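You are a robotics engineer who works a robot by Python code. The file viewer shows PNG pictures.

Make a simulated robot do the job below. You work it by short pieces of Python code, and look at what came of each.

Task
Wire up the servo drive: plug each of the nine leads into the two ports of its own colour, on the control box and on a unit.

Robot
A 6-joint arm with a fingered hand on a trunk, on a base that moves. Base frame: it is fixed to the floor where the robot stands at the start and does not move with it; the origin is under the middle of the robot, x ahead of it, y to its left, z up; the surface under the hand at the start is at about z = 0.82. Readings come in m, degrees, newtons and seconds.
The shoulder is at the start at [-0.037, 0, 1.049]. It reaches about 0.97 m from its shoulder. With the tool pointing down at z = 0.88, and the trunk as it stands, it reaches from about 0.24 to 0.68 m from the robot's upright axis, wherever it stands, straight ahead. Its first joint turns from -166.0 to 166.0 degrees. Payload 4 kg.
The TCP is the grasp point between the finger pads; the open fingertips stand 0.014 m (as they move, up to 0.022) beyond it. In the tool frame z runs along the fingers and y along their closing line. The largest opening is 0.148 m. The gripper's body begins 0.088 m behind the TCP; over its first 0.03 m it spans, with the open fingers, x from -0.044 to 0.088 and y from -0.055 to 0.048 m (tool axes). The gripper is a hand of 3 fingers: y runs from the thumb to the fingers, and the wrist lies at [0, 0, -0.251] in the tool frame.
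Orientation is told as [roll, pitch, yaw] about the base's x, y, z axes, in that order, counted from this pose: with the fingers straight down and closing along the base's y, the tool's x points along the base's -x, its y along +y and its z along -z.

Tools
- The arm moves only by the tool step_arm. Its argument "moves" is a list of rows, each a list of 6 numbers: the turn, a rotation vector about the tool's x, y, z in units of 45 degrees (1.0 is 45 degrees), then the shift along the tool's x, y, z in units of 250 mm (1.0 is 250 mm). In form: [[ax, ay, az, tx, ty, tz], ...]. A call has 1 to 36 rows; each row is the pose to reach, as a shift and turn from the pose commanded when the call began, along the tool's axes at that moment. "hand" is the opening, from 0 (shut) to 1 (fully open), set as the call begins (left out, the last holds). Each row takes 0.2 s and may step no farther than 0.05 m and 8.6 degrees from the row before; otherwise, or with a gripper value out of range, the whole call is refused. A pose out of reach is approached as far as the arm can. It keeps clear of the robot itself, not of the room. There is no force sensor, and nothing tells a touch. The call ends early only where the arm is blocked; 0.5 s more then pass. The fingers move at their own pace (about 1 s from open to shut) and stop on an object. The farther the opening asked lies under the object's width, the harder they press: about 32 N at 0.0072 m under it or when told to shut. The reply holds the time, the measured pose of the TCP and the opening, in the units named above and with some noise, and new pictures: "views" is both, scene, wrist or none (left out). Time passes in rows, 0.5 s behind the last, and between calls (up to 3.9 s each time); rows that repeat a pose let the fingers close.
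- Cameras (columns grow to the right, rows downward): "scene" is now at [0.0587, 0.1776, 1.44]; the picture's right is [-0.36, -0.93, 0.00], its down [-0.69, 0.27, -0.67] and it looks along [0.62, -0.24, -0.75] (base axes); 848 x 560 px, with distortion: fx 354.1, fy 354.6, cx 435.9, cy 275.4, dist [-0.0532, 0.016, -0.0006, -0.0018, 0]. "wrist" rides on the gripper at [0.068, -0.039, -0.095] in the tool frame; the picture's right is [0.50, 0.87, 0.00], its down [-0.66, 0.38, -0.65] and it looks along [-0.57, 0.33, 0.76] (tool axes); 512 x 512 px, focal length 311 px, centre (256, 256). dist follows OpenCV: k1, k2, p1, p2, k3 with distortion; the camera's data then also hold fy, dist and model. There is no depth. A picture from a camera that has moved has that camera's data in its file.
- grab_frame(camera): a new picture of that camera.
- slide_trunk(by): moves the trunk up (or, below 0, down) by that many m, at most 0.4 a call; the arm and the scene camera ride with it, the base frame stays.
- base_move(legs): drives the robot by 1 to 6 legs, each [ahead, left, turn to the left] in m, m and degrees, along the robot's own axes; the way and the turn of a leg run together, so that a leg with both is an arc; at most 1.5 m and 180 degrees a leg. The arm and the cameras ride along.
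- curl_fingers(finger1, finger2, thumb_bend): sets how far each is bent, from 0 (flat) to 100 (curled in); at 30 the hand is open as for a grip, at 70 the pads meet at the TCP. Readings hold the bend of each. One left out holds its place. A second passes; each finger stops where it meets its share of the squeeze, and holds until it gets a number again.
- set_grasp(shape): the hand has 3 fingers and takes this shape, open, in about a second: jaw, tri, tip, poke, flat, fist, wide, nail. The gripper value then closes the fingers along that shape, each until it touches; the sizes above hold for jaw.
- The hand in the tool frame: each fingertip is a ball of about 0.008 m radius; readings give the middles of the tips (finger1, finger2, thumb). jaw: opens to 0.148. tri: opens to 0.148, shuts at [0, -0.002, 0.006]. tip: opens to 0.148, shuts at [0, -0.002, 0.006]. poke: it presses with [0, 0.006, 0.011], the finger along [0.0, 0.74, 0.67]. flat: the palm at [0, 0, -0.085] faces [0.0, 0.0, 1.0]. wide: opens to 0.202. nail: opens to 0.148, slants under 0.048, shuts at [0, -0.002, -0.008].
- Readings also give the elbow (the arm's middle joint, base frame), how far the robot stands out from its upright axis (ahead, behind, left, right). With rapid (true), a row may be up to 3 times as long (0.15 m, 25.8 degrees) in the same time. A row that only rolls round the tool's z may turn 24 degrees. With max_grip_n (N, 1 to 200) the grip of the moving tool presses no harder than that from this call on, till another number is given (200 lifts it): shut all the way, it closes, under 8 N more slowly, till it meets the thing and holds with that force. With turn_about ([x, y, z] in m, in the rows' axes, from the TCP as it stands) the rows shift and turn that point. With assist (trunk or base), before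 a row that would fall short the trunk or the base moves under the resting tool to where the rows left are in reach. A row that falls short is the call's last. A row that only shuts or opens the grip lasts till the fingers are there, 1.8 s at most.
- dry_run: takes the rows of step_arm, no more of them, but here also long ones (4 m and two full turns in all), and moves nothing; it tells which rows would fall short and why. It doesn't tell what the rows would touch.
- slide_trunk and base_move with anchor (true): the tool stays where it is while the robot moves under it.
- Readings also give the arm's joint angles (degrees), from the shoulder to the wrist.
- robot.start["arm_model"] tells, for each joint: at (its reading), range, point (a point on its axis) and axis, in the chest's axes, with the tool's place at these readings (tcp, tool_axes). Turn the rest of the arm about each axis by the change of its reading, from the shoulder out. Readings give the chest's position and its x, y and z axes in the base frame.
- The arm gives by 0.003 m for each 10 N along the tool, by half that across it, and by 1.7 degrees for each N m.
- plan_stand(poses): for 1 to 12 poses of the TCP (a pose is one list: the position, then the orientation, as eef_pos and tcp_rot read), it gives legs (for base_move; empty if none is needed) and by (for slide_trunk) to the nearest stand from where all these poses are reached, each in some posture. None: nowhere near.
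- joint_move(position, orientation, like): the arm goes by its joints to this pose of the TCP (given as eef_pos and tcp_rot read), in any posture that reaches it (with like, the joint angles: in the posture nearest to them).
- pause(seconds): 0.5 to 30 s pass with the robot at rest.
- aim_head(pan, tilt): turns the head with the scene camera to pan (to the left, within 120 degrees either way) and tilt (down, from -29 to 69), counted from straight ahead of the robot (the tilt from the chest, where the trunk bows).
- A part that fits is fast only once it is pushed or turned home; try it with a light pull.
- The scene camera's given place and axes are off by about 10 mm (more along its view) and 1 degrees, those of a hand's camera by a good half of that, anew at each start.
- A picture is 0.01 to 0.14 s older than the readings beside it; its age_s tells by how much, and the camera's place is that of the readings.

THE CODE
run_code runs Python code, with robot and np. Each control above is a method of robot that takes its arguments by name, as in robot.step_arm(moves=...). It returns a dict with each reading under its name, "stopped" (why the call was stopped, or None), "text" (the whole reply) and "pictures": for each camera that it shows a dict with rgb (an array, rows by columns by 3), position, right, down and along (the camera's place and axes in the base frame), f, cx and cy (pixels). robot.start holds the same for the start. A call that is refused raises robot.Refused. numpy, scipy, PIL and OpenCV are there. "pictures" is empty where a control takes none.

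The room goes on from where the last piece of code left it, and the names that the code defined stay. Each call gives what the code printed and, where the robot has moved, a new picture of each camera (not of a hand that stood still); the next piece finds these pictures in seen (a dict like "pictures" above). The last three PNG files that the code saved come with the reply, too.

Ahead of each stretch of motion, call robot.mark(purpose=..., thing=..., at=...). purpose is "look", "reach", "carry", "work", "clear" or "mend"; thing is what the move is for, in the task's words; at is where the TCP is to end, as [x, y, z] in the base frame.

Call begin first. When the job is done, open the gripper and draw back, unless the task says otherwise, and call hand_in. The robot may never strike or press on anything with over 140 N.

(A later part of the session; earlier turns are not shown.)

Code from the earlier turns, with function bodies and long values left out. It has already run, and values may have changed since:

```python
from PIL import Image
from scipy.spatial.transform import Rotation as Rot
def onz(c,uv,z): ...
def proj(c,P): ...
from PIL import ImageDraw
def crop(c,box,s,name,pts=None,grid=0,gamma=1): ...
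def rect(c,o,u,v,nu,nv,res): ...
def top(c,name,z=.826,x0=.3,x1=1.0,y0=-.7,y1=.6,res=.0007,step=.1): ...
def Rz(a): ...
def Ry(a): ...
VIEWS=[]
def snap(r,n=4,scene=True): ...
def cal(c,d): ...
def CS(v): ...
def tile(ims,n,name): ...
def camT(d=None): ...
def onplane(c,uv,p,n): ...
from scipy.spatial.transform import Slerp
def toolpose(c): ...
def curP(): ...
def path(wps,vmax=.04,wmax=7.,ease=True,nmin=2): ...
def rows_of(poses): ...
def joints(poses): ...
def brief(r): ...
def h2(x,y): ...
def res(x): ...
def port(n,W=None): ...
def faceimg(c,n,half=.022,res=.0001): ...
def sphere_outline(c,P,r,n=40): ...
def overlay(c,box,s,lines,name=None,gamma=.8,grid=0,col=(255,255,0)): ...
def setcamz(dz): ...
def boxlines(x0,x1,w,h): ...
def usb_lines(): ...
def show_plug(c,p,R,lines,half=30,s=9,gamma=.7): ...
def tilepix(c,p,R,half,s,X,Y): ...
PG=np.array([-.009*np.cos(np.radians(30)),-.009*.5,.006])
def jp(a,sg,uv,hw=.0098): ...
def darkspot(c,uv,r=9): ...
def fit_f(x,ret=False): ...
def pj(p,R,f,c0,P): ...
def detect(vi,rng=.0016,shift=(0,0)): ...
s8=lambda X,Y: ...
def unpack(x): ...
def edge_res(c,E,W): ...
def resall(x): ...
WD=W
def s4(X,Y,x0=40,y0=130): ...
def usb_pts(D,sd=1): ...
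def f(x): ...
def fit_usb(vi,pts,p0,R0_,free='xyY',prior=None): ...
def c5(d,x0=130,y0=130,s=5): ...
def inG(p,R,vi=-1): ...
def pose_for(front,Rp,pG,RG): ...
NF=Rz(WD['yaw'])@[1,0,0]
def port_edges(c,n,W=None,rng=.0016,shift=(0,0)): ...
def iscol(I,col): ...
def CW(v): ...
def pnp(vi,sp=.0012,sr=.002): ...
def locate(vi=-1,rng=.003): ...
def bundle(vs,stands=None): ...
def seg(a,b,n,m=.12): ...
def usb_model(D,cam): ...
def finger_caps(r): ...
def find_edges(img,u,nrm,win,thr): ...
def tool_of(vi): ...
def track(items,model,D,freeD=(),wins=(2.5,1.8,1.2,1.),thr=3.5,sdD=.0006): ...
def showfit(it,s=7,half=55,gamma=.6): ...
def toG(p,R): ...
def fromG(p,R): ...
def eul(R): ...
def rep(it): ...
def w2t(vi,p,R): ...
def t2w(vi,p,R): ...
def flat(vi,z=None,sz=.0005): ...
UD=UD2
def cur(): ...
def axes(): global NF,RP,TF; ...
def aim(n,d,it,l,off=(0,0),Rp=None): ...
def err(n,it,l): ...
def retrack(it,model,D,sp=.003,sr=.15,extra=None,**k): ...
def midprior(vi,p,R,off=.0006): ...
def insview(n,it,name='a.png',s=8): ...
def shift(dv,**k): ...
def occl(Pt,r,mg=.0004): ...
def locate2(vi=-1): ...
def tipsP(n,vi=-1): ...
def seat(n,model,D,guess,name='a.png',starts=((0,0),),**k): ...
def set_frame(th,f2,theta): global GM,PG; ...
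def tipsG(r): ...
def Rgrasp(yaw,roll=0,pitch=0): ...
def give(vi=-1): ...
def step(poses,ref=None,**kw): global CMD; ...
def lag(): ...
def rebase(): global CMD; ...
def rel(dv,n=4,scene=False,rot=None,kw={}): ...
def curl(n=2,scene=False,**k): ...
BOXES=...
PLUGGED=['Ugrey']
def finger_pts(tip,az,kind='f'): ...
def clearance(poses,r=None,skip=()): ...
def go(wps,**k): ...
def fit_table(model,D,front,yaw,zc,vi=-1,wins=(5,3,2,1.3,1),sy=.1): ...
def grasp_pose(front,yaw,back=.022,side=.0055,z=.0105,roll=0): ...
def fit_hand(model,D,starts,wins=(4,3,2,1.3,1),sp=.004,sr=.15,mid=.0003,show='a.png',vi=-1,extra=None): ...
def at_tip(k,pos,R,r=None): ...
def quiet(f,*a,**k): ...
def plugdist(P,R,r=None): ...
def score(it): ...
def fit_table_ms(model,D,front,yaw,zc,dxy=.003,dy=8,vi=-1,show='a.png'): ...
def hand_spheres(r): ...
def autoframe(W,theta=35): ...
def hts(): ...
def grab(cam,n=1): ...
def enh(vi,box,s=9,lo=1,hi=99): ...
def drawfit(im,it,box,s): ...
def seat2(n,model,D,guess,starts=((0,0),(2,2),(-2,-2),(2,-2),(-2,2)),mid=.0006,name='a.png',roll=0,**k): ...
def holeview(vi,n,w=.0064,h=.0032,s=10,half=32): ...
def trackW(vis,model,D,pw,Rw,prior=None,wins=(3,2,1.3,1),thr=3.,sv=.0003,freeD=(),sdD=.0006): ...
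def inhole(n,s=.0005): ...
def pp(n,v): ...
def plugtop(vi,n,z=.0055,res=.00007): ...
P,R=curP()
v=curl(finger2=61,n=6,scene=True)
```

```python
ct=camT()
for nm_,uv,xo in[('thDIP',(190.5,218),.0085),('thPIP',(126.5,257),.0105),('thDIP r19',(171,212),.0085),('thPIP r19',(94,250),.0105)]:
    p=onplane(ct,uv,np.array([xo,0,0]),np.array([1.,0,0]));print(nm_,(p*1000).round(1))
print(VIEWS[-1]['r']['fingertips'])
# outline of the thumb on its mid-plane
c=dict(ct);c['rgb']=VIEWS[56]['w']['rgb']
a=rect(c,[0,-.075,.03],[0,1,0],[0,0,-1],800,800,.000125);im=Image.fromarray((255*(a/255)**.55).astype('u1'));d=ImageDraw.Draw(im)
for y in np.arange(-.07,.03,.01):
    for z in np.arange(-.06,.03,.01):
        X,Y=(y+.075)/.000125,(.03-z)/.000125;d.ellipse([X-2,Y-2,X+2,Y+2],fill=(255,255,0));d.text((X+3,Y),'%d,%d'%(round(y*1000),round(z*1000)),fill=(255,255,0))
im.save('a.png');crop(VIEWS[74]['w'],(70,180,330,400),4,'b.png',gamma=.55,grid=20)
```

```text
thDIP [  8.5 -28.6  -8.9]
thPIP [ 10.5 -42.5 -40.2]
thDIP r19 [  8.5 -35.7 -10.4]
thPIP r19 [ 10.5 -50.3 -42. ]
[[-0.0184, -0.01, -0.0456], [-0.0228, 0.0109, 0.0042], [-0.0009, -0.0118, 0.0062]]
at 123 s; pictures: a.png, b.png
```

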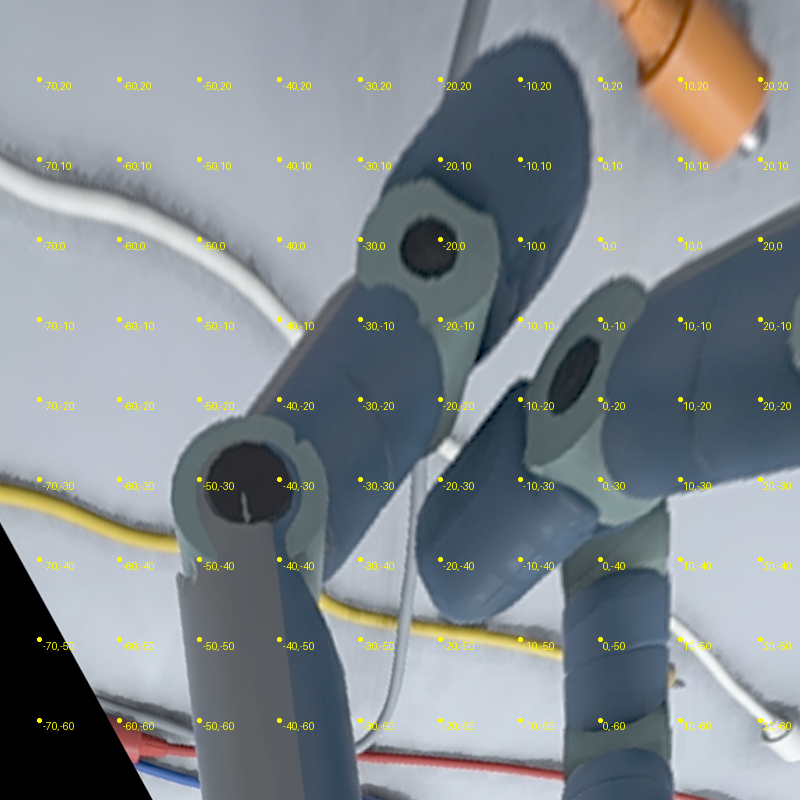

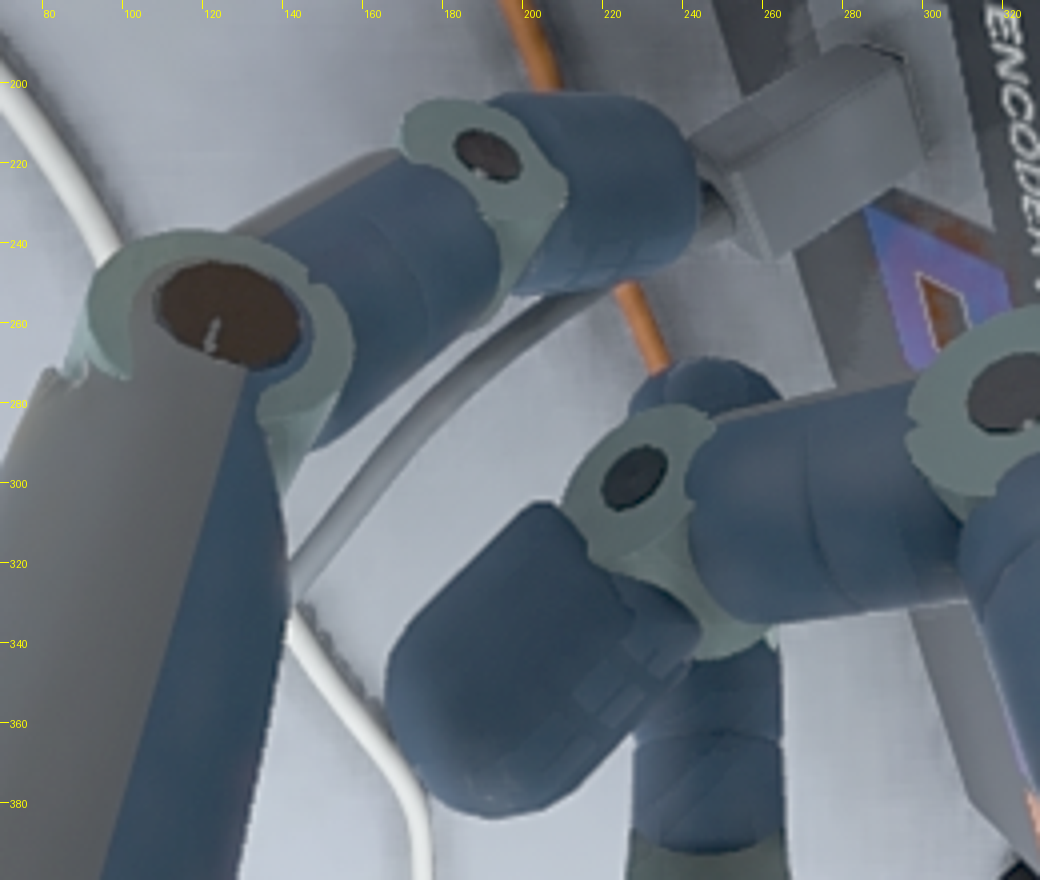

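```python
def finger_pts(tip,az,kind='f'):
    e=Rz(az)@[1,0,0];Z=np.array([0,0,1.]);tip=np.array(tip);Rt=tip@e
    dl=np.radians(48);dip=tip+.0226*(e*np.sin(dl)-Z*np.cos(dl));pip=e*(.0425+.6*(Rt-.0118))+Z*-.041
    return [(tip,.0078),((tip+dip)/2,.0088),(dip,.0088),((dip+pip)/2,.0088),(pip,.0108),((pip+e*.039-Z*.092)/2,.011)]
def clearance(poses,r=None,skip=(),thr=.012):
    C,rad,nm=hand_spheres(r or VIEWS[-1]['r']);O=np.array([WD['x0'],0,WD['zt']]);out={}
    for k,(P,R) in enumerate(poses):
        Wd=P+(C-PG)@R.T;Q=(Wd-O)@RP;D={}
        D['unit']=np.min([np.linalg.norm(np.maximum(0,np.maximum(np.array(a)-Q,Q-np.array(b))),axis=1) for a,b in BOXES],0)
        q=Q-[.055,0,.123];D['motor']=np.hypot(np.maximum(0,np.hypot(q[:,0],q[:,2])-.046),np.maximum(0,np.maximum(.165-Q[:,1],Q[:,1]-.272)))
        D['wall']=.553-Wd[:,1];D['table']=Q[:,2]
        for n in PLUGGED:
            if n in skip: continue
            q=Q-[0,WD['s'][n],WD['z']-WD['zt']];rr=np.hypot(q[:,1],q[:,2]);hw=.008 if n[1:] in('grey','blue') else .0065
            D[n]=np.minimum(np.hypot(np.maximum(0,rr-hw),np.maximum(0,-.028-q[:,0])),np.hypot(np.maximum(0,rr-.0022),np.maximum(0,-.045-q[:,0])))
        for key,d in D.items():
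            d=d-rad;j=np.argmin(d)
            if key not in out or d[j]<out[key][0]: out[key]=(d[j],nm[j],k)
    print('clearance mm:',{k:(round(float(v[0]*1000),1),v[1],v[2]) for k,v in out.items() if v[0]<thr})
    return out
def finger_caps(r):
    T=np.array(r['fingertips']);C=[]
    for k,a in[(1,150),(2,-90)]:
        S=finger_pts(T[k],a);C+=[(S[0][0],S[1][0],.0085),(S[1][0],S[2][0],.0098),(S[2][0],S[4][0],.0102)]
    e=Rz(30)@[1,0,0];C+=[(T[0],e*.003+[0,0,-.035],.011),(e*.003+[0,0,-.035],e*.031+[0,0,-.041],.013),(e*.031+[0,0,-.041],e*.038+[0,0,-.09],.014)]
    return C
def round_model(D,cam):
    L,R,c,r,l,t,b,e=[D[k] for k in'LRcrltbe'];rho=np.hypot(cam[1],cam[2]);a0=np.arctan2(cam[2],cam[1]);E=[]
    def cir(x,rad,A):
        return np.c_[np.full(len(A),x),rad*np.cos(A),rad*np.sin(A)],np.c_[np.zeros(len(A)),-np.sin(A),np.cos(A)]
    def pt(x,rad,s): a=a0+s*np.arccos(rad/rho);return (x,rad*np.cos(a),rad*np.sin(a))
    for s in(-1,1):
        E+=[seg(pt(-L+c,R,s),pt(-c,R,s),14,.04),seg(pt(.002,r,s),pt(l-t,r,s),8,.05),seg(pt(-L-.011,e,s),pt(-L-.003,e+(b-e)*8/11,s),5,.05)]
    E+=[cir(-c*.35,R-c*.45,a0+np.radians(np.linspace(-66,66,13))),cir(-L+c*.5,R-c*.5,a0+np.radians(np.linspace(-60,60,9))),cir(l,r*D['k'],a0+np.radians(np.linspace(-55,55,5)))]
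    return np.concatenate([x[0] for x in E]),np.concatenate([x[1] for x in E])
JD=dict(L=.026,R=.0065,c=.0008,r=.00175,l=.014,t=.002,b=.004,e=.0028,k=.55,round=1)
BD=dict(JD,r=.00275,l=.010,t=.0015,k=.7)
def hoverpose(front,yaw,back=.043,side=.010,z=.038): return grasp_pose(front,yaw,back=back,side=side,z=z)
print(proj(camT(),[fromG(np.array(v)/1000,np.eye(3))[0] for v in[(57,-10,-32),(43,-10,-32),(17,-10,-32),(6,-10,-32)]]))
P,R=curP();rebase();fr=np.array([.7105,-.198]);Ph,Rh=hoverpose(fr,-78)
robot.mark(purpose='reach',thing='yellow lead, right plug',at=list(np.round(grasp_pose(fr,-78)[0]-Rh@PG,3)))
v=go([(P+RP@[-.004,.002,.008],R),(P+RP@[-.02,0,.036],Rgrasp(2,0,0)),(np.array([.735,-.10,.892]),Rgrasp(-45,0,0)),(Ph,Rh)],vmax=.035,wmax=8,n=8,usecmd=True)
crop(v['w'],(200,130,340,260),7,'a.png',gamma=.8,grid=10)
```

```text
[[294.7875 184.3323]
 [277.3507 197.9391]
 [243.377  224.4505]
 [228.3413 236.1836]]
clearance mm: {'Cgrey': (1.5, 'th', 0)}
14 rows; q min [ 11.   3.  89. -37.  29.   5.] max [ 15.  15.  99.  34.  53. 141.] end [ 11.  15.  89. -37.  53. 141.] err 0.0
locate 75 {} (array([0., 0., 0.]), array([0., 0., 0.]), None)
miss mm [ 0.5 -0.6 -1.1] deg [0.  0.1 0.2] lag [ 0.5 -0.6 -1.1] tips [[-3.8, -19.9, -3.1], [-1.1, 12.0, -1.0]]
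at 126 s; pictures: scene, wrist, a.png
```

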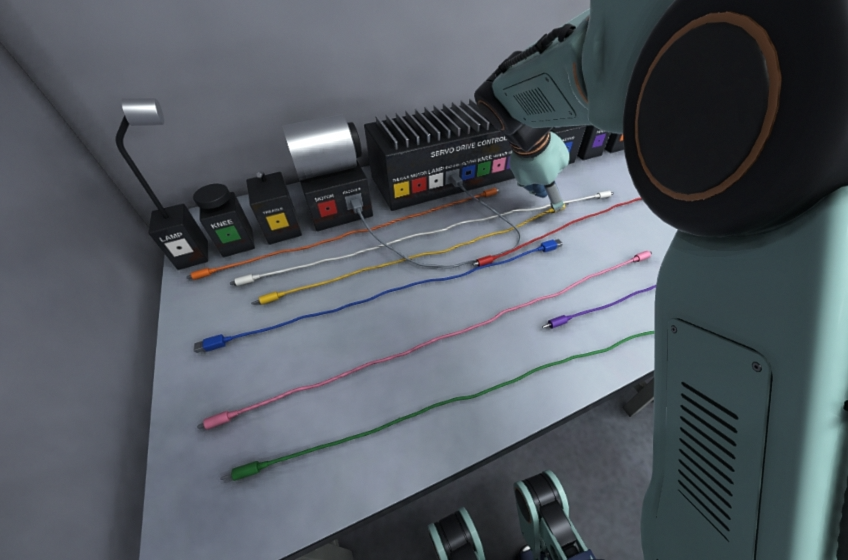

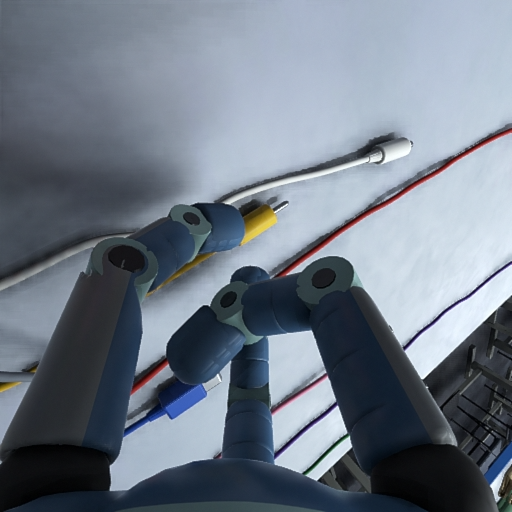

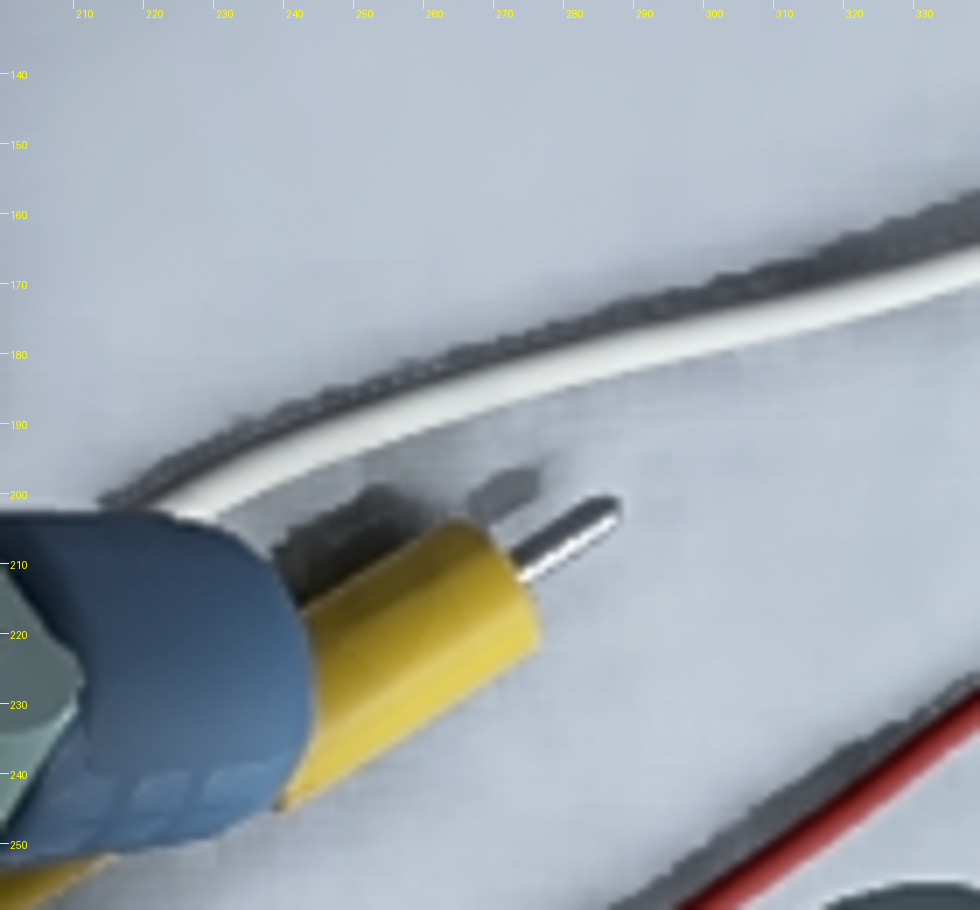

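```python
def guess(u1,u2,zc=.0065,vi=-1):
    a=onz(CW(VIEWS[vi]),[u1,u2],WD['zt']+zc);d=a[1]-a[0];return a[0][:2],np.degrees(np.arctan2(d[1],d[0]))
f0,y0=guess((269.5,214),(287,201.5));print(f0,y0)
pw,yw,it=fit_table_ms(round_model,JD,f0,y0,.0065,dxy=.001,dy=3)
D2=track([it],round_model,JD,freeD=list('Rcrlt'),wins=(1.5,1.2,1),sdD=.0008);print({k:round(v*1000,2) for k,v in D2.items()});rep(it)
showfit(it,s=9,half=45,gamma=.8).save('a.png')
```

```text
[ 0.7049 -0.1901] -80.80878943134381
on table [ 0.7055 -0.1905  0.8275] -83.9 scores [45, 45, 45, 45, 45, 45, 45] sd [0.14 0.12] 0.4
{'L': 26.0, 'R': np.float64(6.5), 'c': np.float64(0.78), 'r': np.float64(1.51), 'l': np.float64(13.24), 't': np.float64(2.0), 'b': 4.0, 'e': 2.8, 'k': 550.0, 'round': 1000}
75 G [ 33.9 -13.8 -30.4] [ 0.1 -0.  -6.1] sd [0.2 0.1 0.1] [0.3 0.3 0.4] n 58 med 0.07 tips in plug [[-36.9, -10.1, 27.3], [-37.6, 21.9, 29.3]]
at 126 s; pictures: a.png
```

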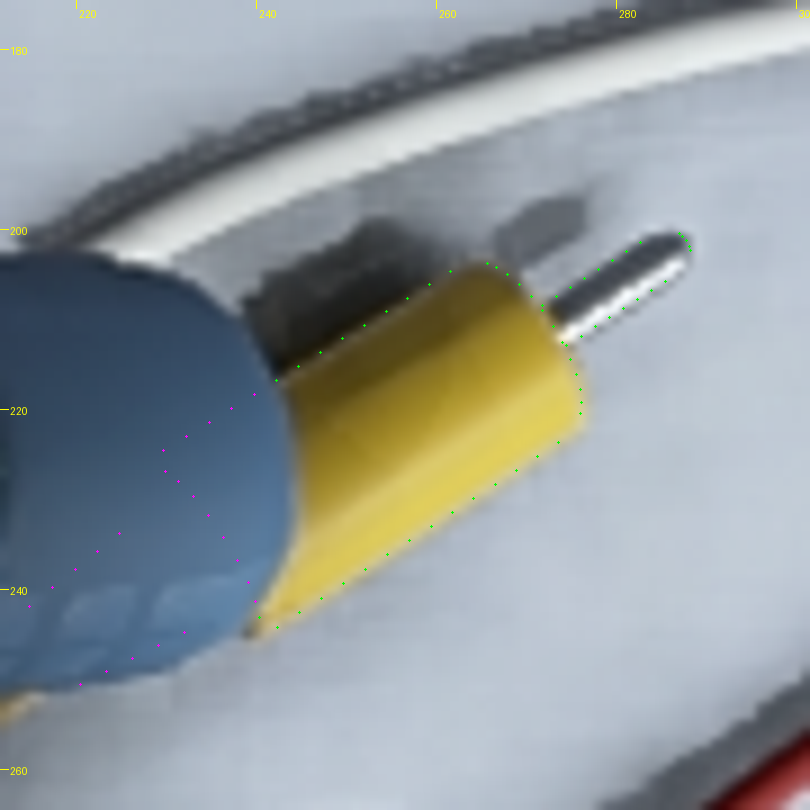

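```python
JD.update(r=.0017,l=.0135)
def descend(pw,yw,model,D,zc=.0065,back=.020,side=.0035,z=.0097,roll=-2):
    Pg,Rg_=grasp_pose(pw,yw,back=back,side=side,z=z,roll=roll);x=Rz(yw)[:,0]
    v=go([(Pg+[0,0,.016]-x*.004,Rg_),(Pg,Rg_)],scene=False,vmax=.014,usecmd=False,n=6)
    a,b,it=fit_table_ms(model,D,pw,yw,zc,dxy=.0012,dy=3);rep(it);print('tip heights',hts());return a,b,it
pw,yw,it=descend(pw,yw,round_model,JD)
D2=track([it],round_model,JD,freeD=list('LRcrlt'),wins=(1.5,1.2,1),sdD=.0008);print({k:round(float(v)*1000,2) for k,v in D2.items()})
showfit(it,s=8,half=55,gamma=.8).save('a.png')
```

```text
clearance mm: {'table': (-0.5, 'f', 4)}
5 rows; q min [ 12.  15.  85. -38.  53. 141.] max [ 12.  19.  88. -37.  57. 145.] end [ 12.  19.  86. -38.  56. 145.] err 0.0
locate 76 {} (array([0., 0., 0.]), array([0., 0., 0.]), None)
miss mm [-1.2  0.7  1. ] deg [-0.5 -0.2 -0.2] lag [-0.8  0.1 -0.1] tips [[-2.9, -18.7, -2.6], [-1.1, 12.0, -1.0]]
on table [ 0.7053 -0.19    0.8275] -83.5 scores [56, 56, 56, 56, 56, 56, 56] sd [0.1  0.13] 0.3
76 G [20.2 -2.2 -4.5] [1.9 0.5 0.6] sd [0.1 0.1 0.1] [0.3 0.3 0.3] n 67 med 0.24 tips in plug [[-23.3, -16.2, 2.2], [-21.2, 14.5, 2.8]]
tip heights [8.7 9.4]
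{'L': 26.23, 'R': 6.49, 'c': 0.73, 'r': 1.53, 'l': 13.3, 't': 2.0, 'b': 4.0, 'e': 2.8, 'k': 550.0, 'round': 1000.0}
at 128 s; pictures: scene, wrist, a.png
```

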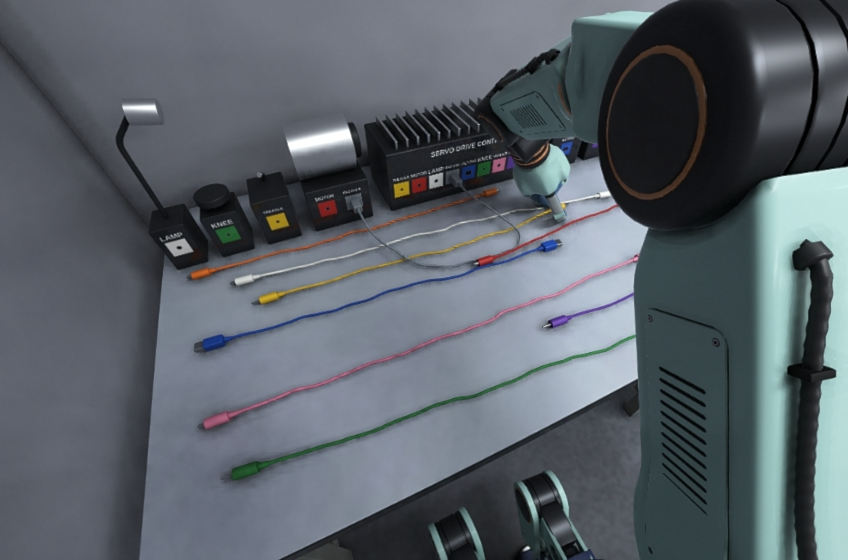

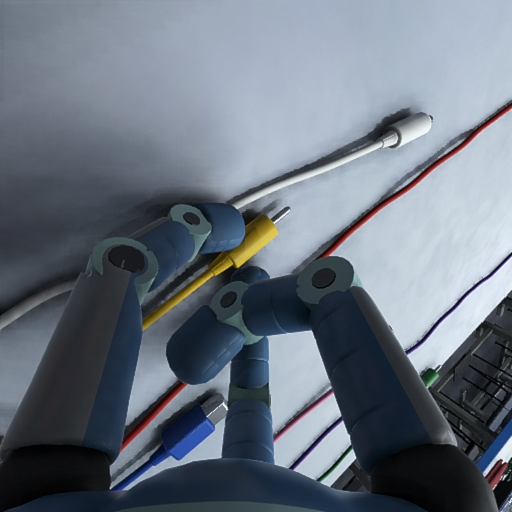

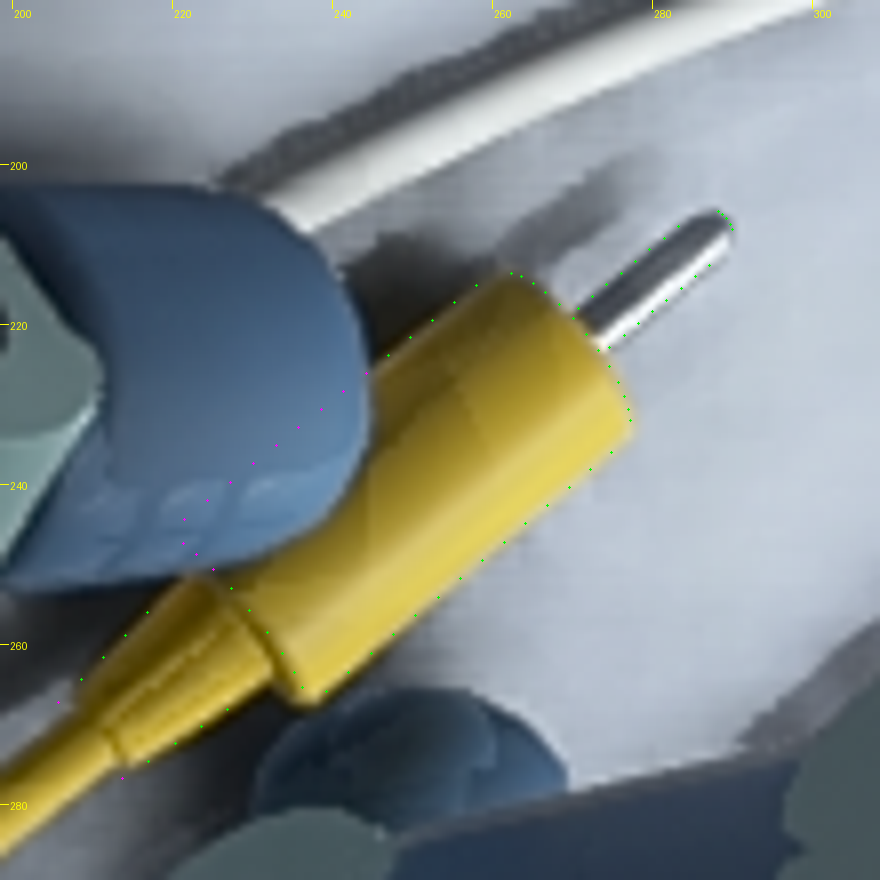

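```python
JD.update(L=.0262,r=.0016,l=.0134,c=.00075,b=.0042,e=.0027)
MID=[0.]
def midres(vi,p,R,D):
    T=(np.array(VIEWS[vi]['r']['fingertips'])[1:]-p)@R
    return (np.hypot(*T[1,1:])-np.hypot(*T[0,1:]))/2 if D.get('round') else T[:,1].mean()
def held(it0,model,D,vi=-1,smid=.00035,show='a.png',starts=((0,0),(5,0),(-5,0),(0,5),(0,-5)),sr=.12,extra=None,wins=(4,2.5,1.5,1),dx=(0,)):
    vi%=len(VIEWS);B=[];m=np.array(VIEWS[vi]['r']['fingertips'])[1:].mean(0);m0=np.array(VIEWS[it0['vi']]['r']['fingertips'])[1:].mean(0)
    for d in dx:
      for ya,pi in starts:
        R=it0['R']@Rz(ya)@Ry(pi);q=it0['R'].T@(it0['p']-m0);q[1]=0;q[0]+=d;p=m+R@q
        def prior(a,S,p=p,R=R):
            rv=Rot.from_matrix(R.T@S).as_rotvec();r=np.r_[(a-p)/.003,rv/sr,(midres(vi,a,S,D)-MID[0])/smid,rv[0]/.01 if D.get('round') else 0]
            return np.r_[r,extra(a,S)] if extra else r
        it=dict(vi=vi,p=p,R=R,prior=prior);track([it],model,D,wins=wins);B.append(it)
    it=max(B,key=score);rep(it);p,R=toG(it['p'],it['R']);print('scores',[round(score(b)) for b in B],'tip G',((p+R[:,0]*D['l'])*1000).round(1),'mid',round(midres(vi,it['p'],it['R'],D)*1000,2))
    if show: showfit(it,s=8,half=55,gamma=.7).save(show)
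    return it
v=curl(finger2=76,n=6);print(hts())
it2=held(it,round_model,JD,smid=.002);print(t2w(it2['vi'],it2['p'],it2['R'])[0],eul(t2w(it2['vi'],it2['p'],it2['R'])[1]))
a,b,it_=fit_table_ms(round_model,JD,t2w(it2['vi'],it2['p'],it2['R'])[0],eul(t2w(it2['vi'],it2['p'],it2['R'])[1])[2],.0065,dxy=.001,dy=2,show=None);rep(it_);print(midres(-1,it_['p'],it_['R'],JD))
```

```text
locate 77 {} (array([0., 0., 0.]), array([0., 0., 0.]), None)
bend [100.0, 79.0, 34.0] tips [[-2.1, 9.8, 15.0], [-1.1, 12.0, -1.0]] lag [-0.8  0.1 -0.1]
[25.4  9.4]
77 G [19.9 11.4  1.9] [ 1.5  9.4 -2.5] sd [0.9 0.8 1.2] [0.6 1.  0.8] n 35 med 0.24 tips in plug [[-23.7, -2.3, 9.4], [-20.2, -0.5, -6.3]]
scores [15, 19, 19, 24, 18] tip G [33.1 10.8 -0.3] mid -1.7
[ 0.719  -0.1882  0.8334] [ -0.4   8.9 -86.9]
on table [ 0.7199 -0.1874  0.8275] -90.7 scores [20, 22, 20, 19, 20, 20, 20] sd [0.15 0.11] 0.6
77 G [19.1 12.5 -4. ] [ 1.8  0.7 -6.7] sd [0.1 0.1 0.1] [0.3 0.3 0.6] n 35 med 0.3 tips in plug [[-21.0, -4.5, 18.9], [-20.1, -2.8, 2.8]]
-0.007726045784031212
at 129 s; pictures: scene, wrist, a.png
```

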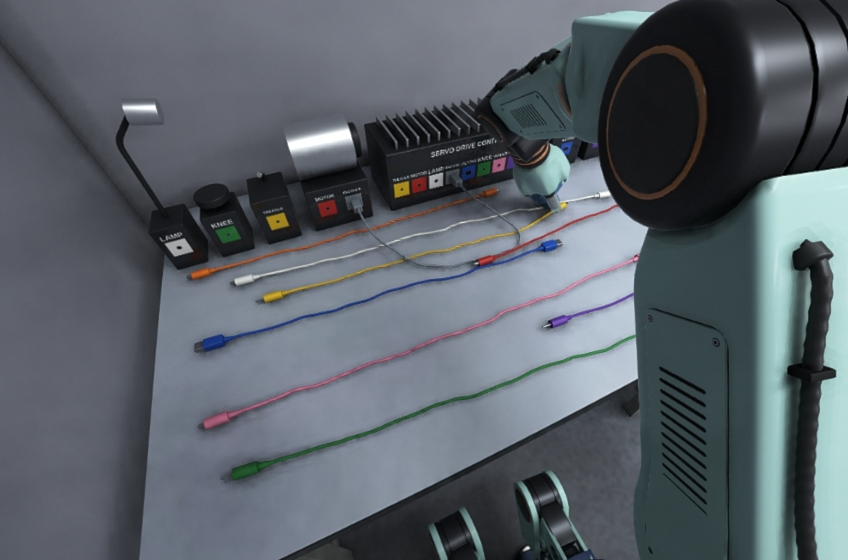

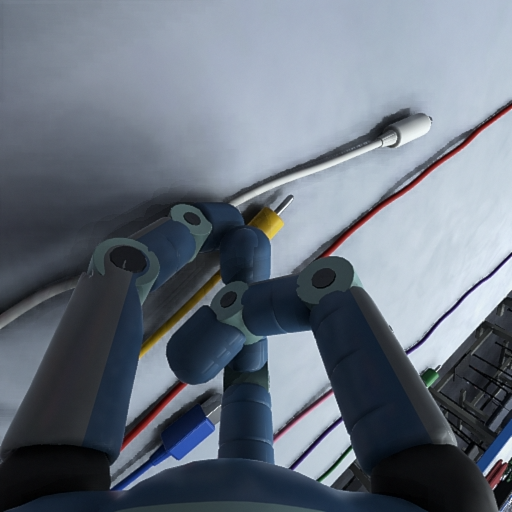

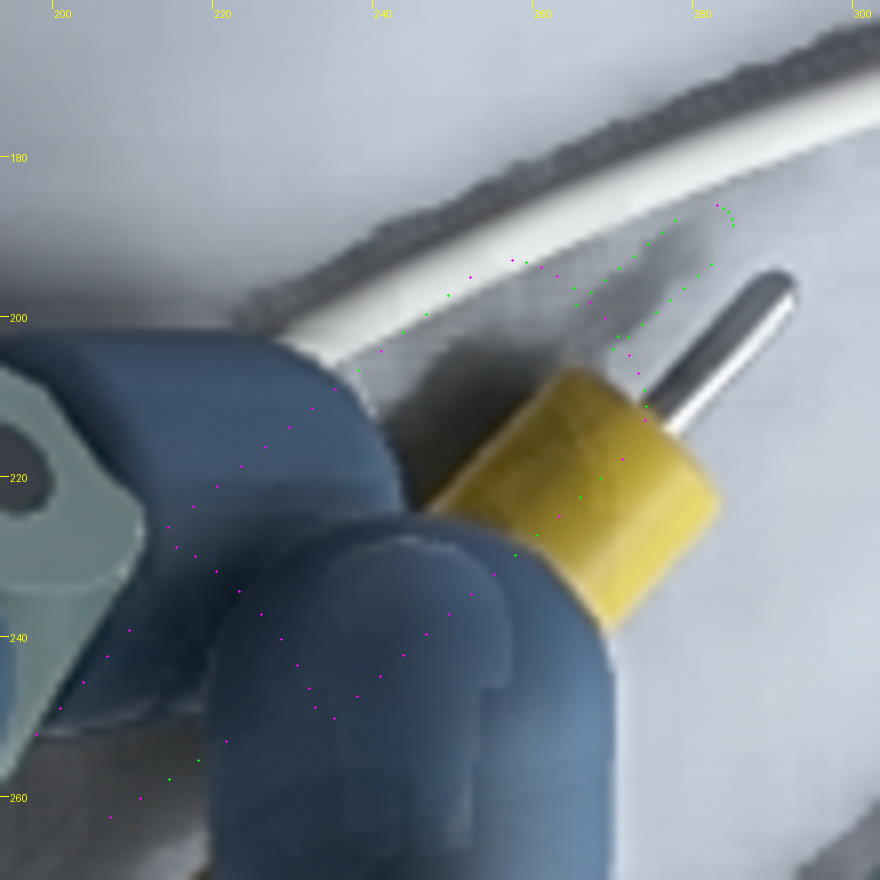

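```python
robot.mark(purpose='mend',thing='yellow lead, right plug (grip again, gently)',at=list(np.round(cur()[0],3)))
P,R=curP();r=step([(P+[0,0,.005],R),(P+[0,0,.012],R),(P+[0,0,.015],R)],max_grip_n=9)
v=curl(finger2=61.5,n=6)
crop(v['w'],(190,160,320,290),7,'b.png',gamma=.8,grid=10)
f0,y0=guess((272,215),(290,195));pw,yw,it=fit_table_ms(round_model,JD,pw+Rz(yw)[:,0]*.002,yw+8,.0065,dxy=.003,dy=6)
```

```text
locate 78 {} (array([0., 0., 0.]), array([0., 0., 0.]), None)
bend [100.0, 72.0, 70.0] tips [[0.1, -2.9, 6.6], [-0.3, 12.4, -0.3]] lag [1.8 0.4 0.3]
on table [ 0.7098 -0.1937  0.8275] -74.5 scores [19, 46, 23, 15, 16, 16, 13] sd [0.09 0.12] 0.3
at 131 s; pictures: scene, wrist, b.png, a.png
```

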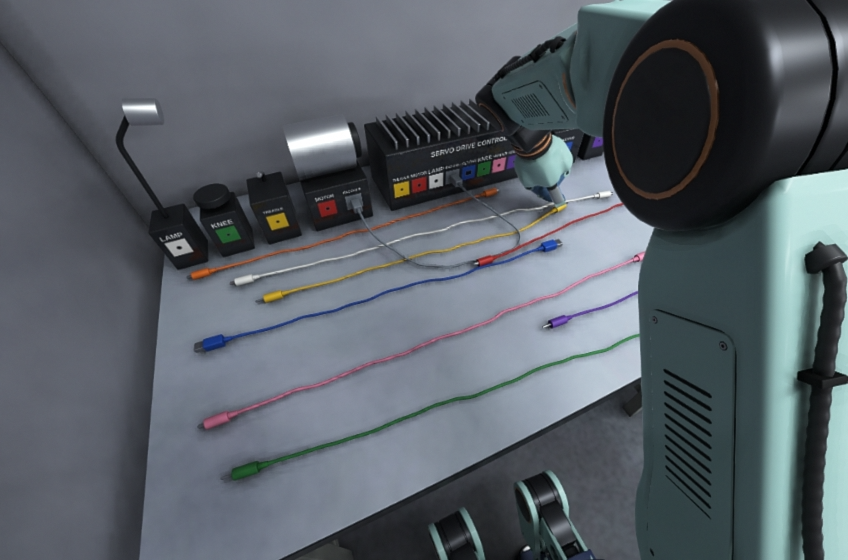

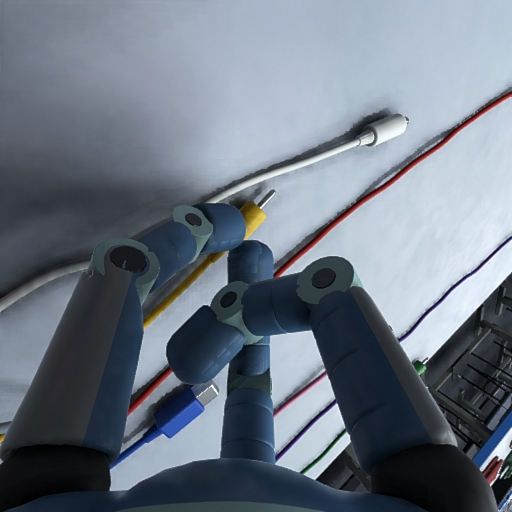

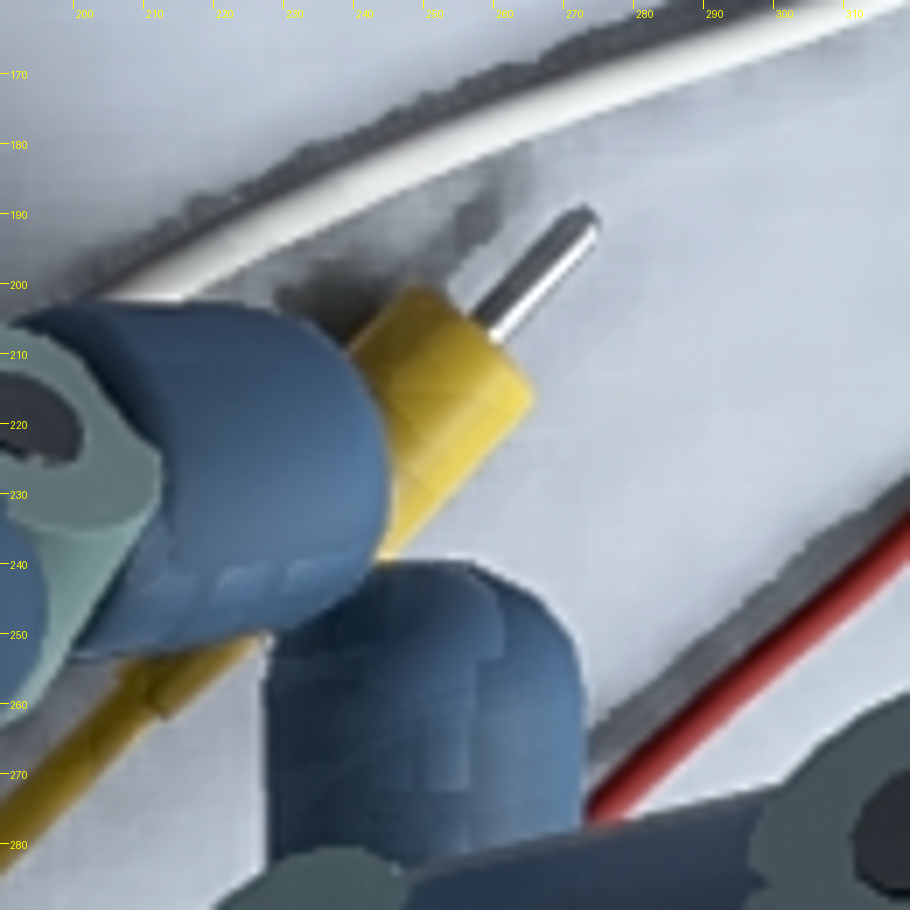

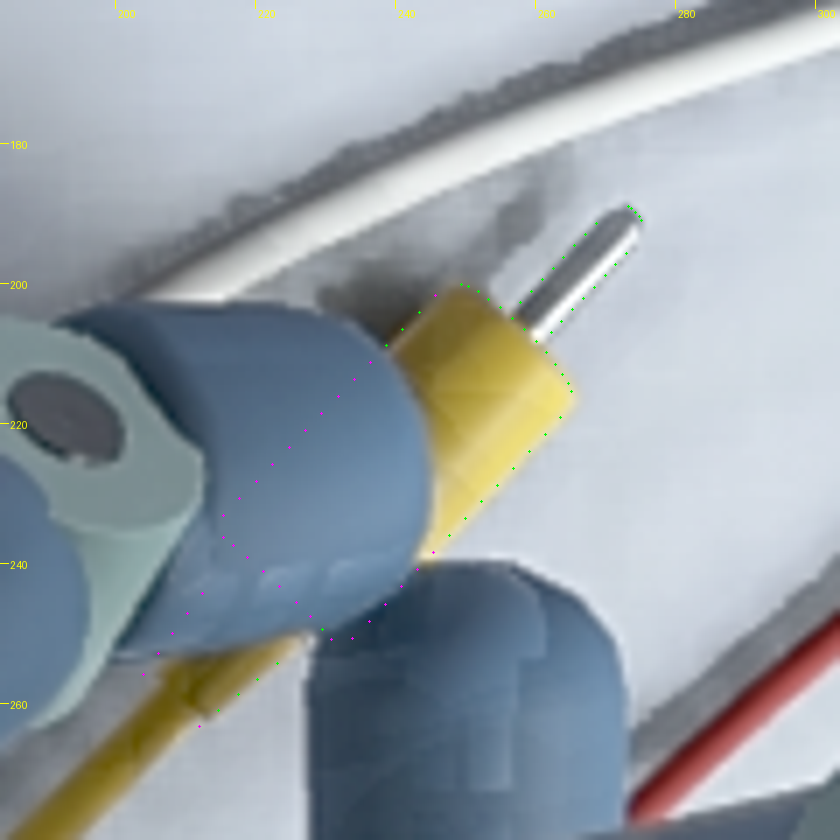

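```python
r=robot.pause(seconds=.6);v=snap(r,6,False);print(r['bend'],tipsG(r))
pw,yw,it=fit_table_ms(round_model,JD,pw,yw,.0065,dxy=.001,dy=3)
```

```text
[100.0, 67.0, 70.0] [[-41.5  -0.9  33.6]
 [ -0.5  -9.9   2. ]
 [ -0.3  12.4  -0.3]]
on table [ 0.7098 -0.1936  0.8275] -74.5 scores [50, 50, 50, 50, 50, 50, 50] sd [0.09 0.12] 0.3
at 132 s; pictures: scene, wrist, a.png
```

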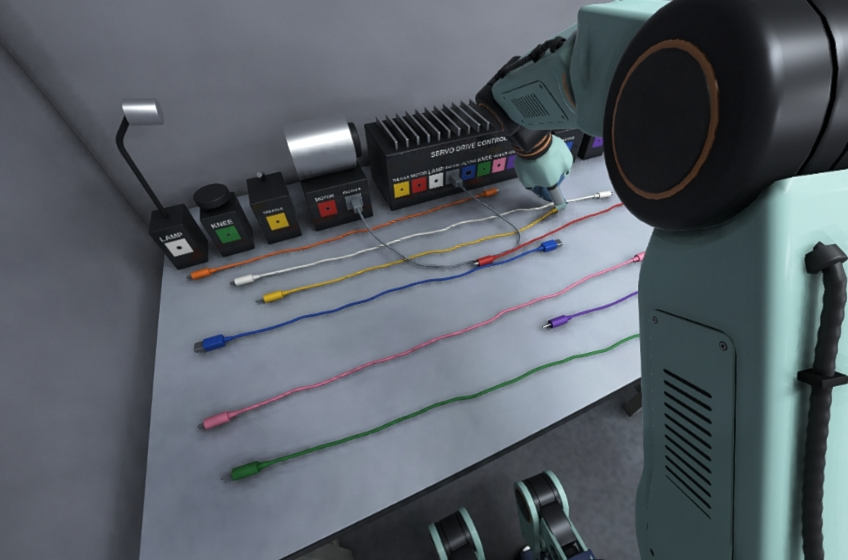

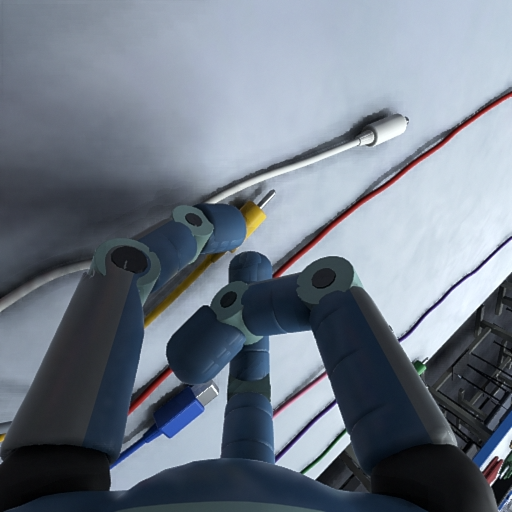

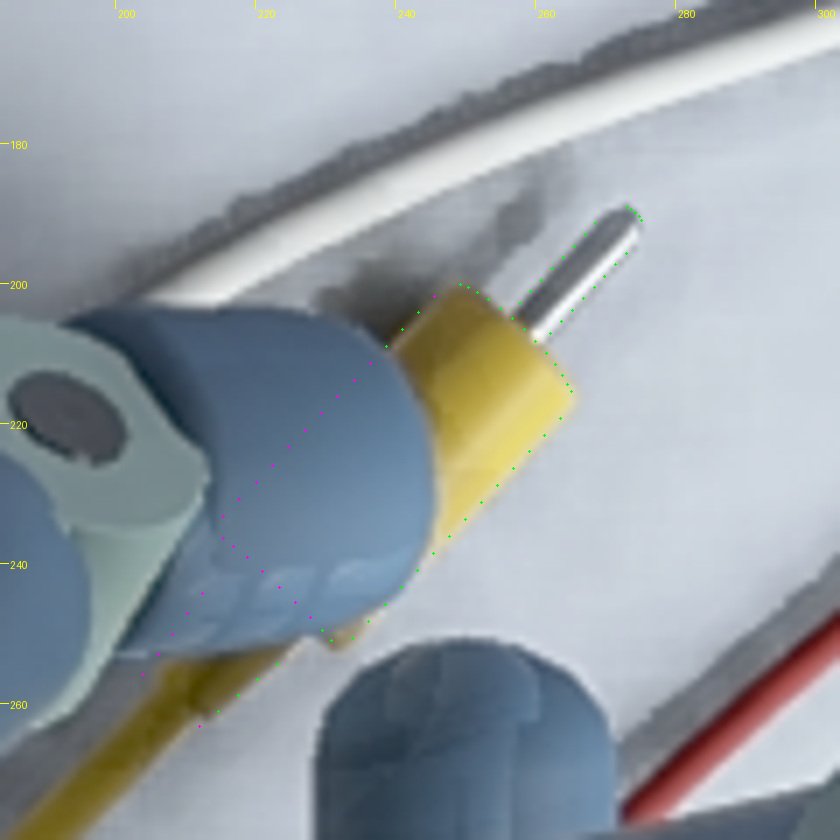

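```python
Pg,Rg_=grasp_pose(pw,yw,back=.019,side=.003,z=.0086,roll=-2.5);P,R=curP();sl=Slerp([0,1],Rot.from_matrix([R,Rg_]))
poses=[(P+(Pg+[0,0,.015]-P)*t,sl(t).as_matrix()) for t in(.15,.5,.85,1)]+[(Pg+[0,0,z],Rg_) for z in(.012,.007,.002,0)]
r=step(poses);v=snap(r,6,False);print(r['bend'],tipsG(r),lag())
pw,yw,it=fit_table_ms(round_model,JD,pw,yw,.0065,dxy=.0012,dy=3);rep(it);print(hts())
```

```text
[100.0, 62.0, 70.0] [[-41.5  -0.9  33.6]
 [ -2.2 -19.4  -1.2]
 [ -0.3  12.4  -0.3]] [ 0.7 -2.4  0.8]
on table [ 0.7094 -0.1951  0.8275] -73.6 scores [59, 59, 59, 59, 59, 59, 59] sd [0.09 0.12] 0.3
80 G [18.  -2.1 -2.7] [ 2.4 -0.   0.8] sd [0.1 0.1 0.1] [0.3 0.3 0.3] n 67 med 0.15 tips in plug [[-20.4, -17.0, 2.2], [-18.1, 14.8, 1.7]]
[8.7 8.3]
at 134 s; pictures: scene, wrist, a.png
```

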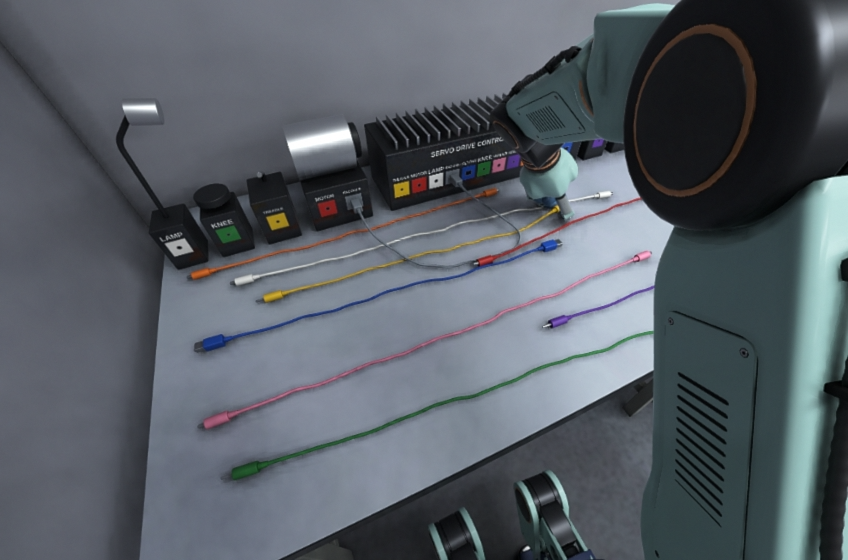

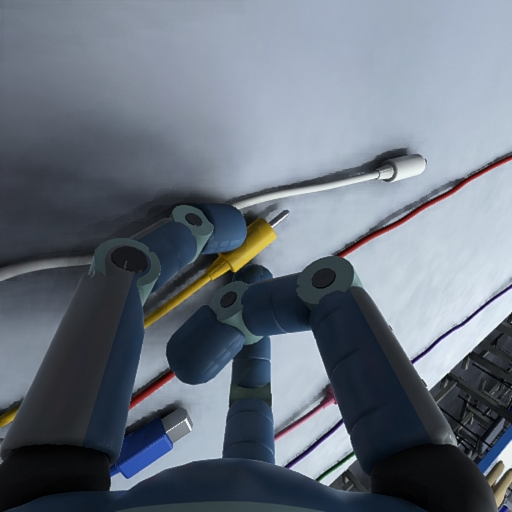

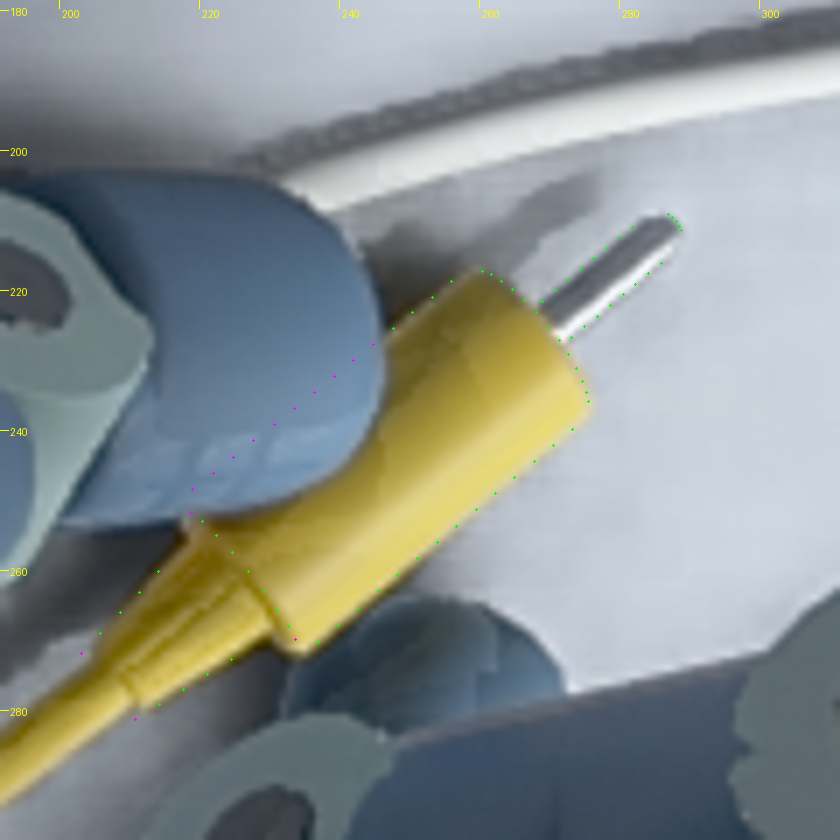

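```python
v=curl(finger2=69,n=6);print(hts())
it2=held(it,round_model,JD,smid=.002);a,b=t2w(it2['vi'],it2['p'],it2['R']);print(a,eul(b))
a,b,it_=fit_table_ms(round_model,JD,a,eul(b)[2],.0065,dxy=.001,dy=2,show=None);rep(it_);print(midres(-1,it_['p'],it_['R'],JD))
```

```text
locate 81 {} (array([0., 0., 0.]), array([0., 0., 0.]), None)
bend [100.0, 64.0, 70.0] tips [[-1.2, -13.8, -1.6], [-0.3, 12.4, -0.3]] lag [ 0.2 -2.4  1.2]
[8.5 8.6]
81 G [18.2 -0.3 -3.2] [2.4 0.6 1.5] sd [0.3 0.4 0.6] [0.6 0.7 0.5] n 62 med 0.12 tips in plug [[-19.7, -12.9, 2.0], [-18.2, 13.3, 2.2]]
scores [57, 57, 42, 57, 57] tip G [31.6 -0.  -3.3] mid 0.23
[ 0.7106 -0.1949  0.8272] [ -0.    0.7 -72.9]
on table [ 0.7108 -0.1948  0.8275] -72.5 scores [57, 57, 57, 57, 57, 57, 57] sd [0.08 0.12] 0.3
81 G [18.2 -0.2 -3. ] [ 2.4 -0.1  1.8] sd [0.1 0.1 0.1] [0.3 0.3 0.3] n 63 med 0.15 tips in plug [[-19.8, -12.9, 1.9], [-18.0, 13.3, 2.1]]
0.00018871926607136498
at 135 s; pictures: scene, wrist, a.png
```

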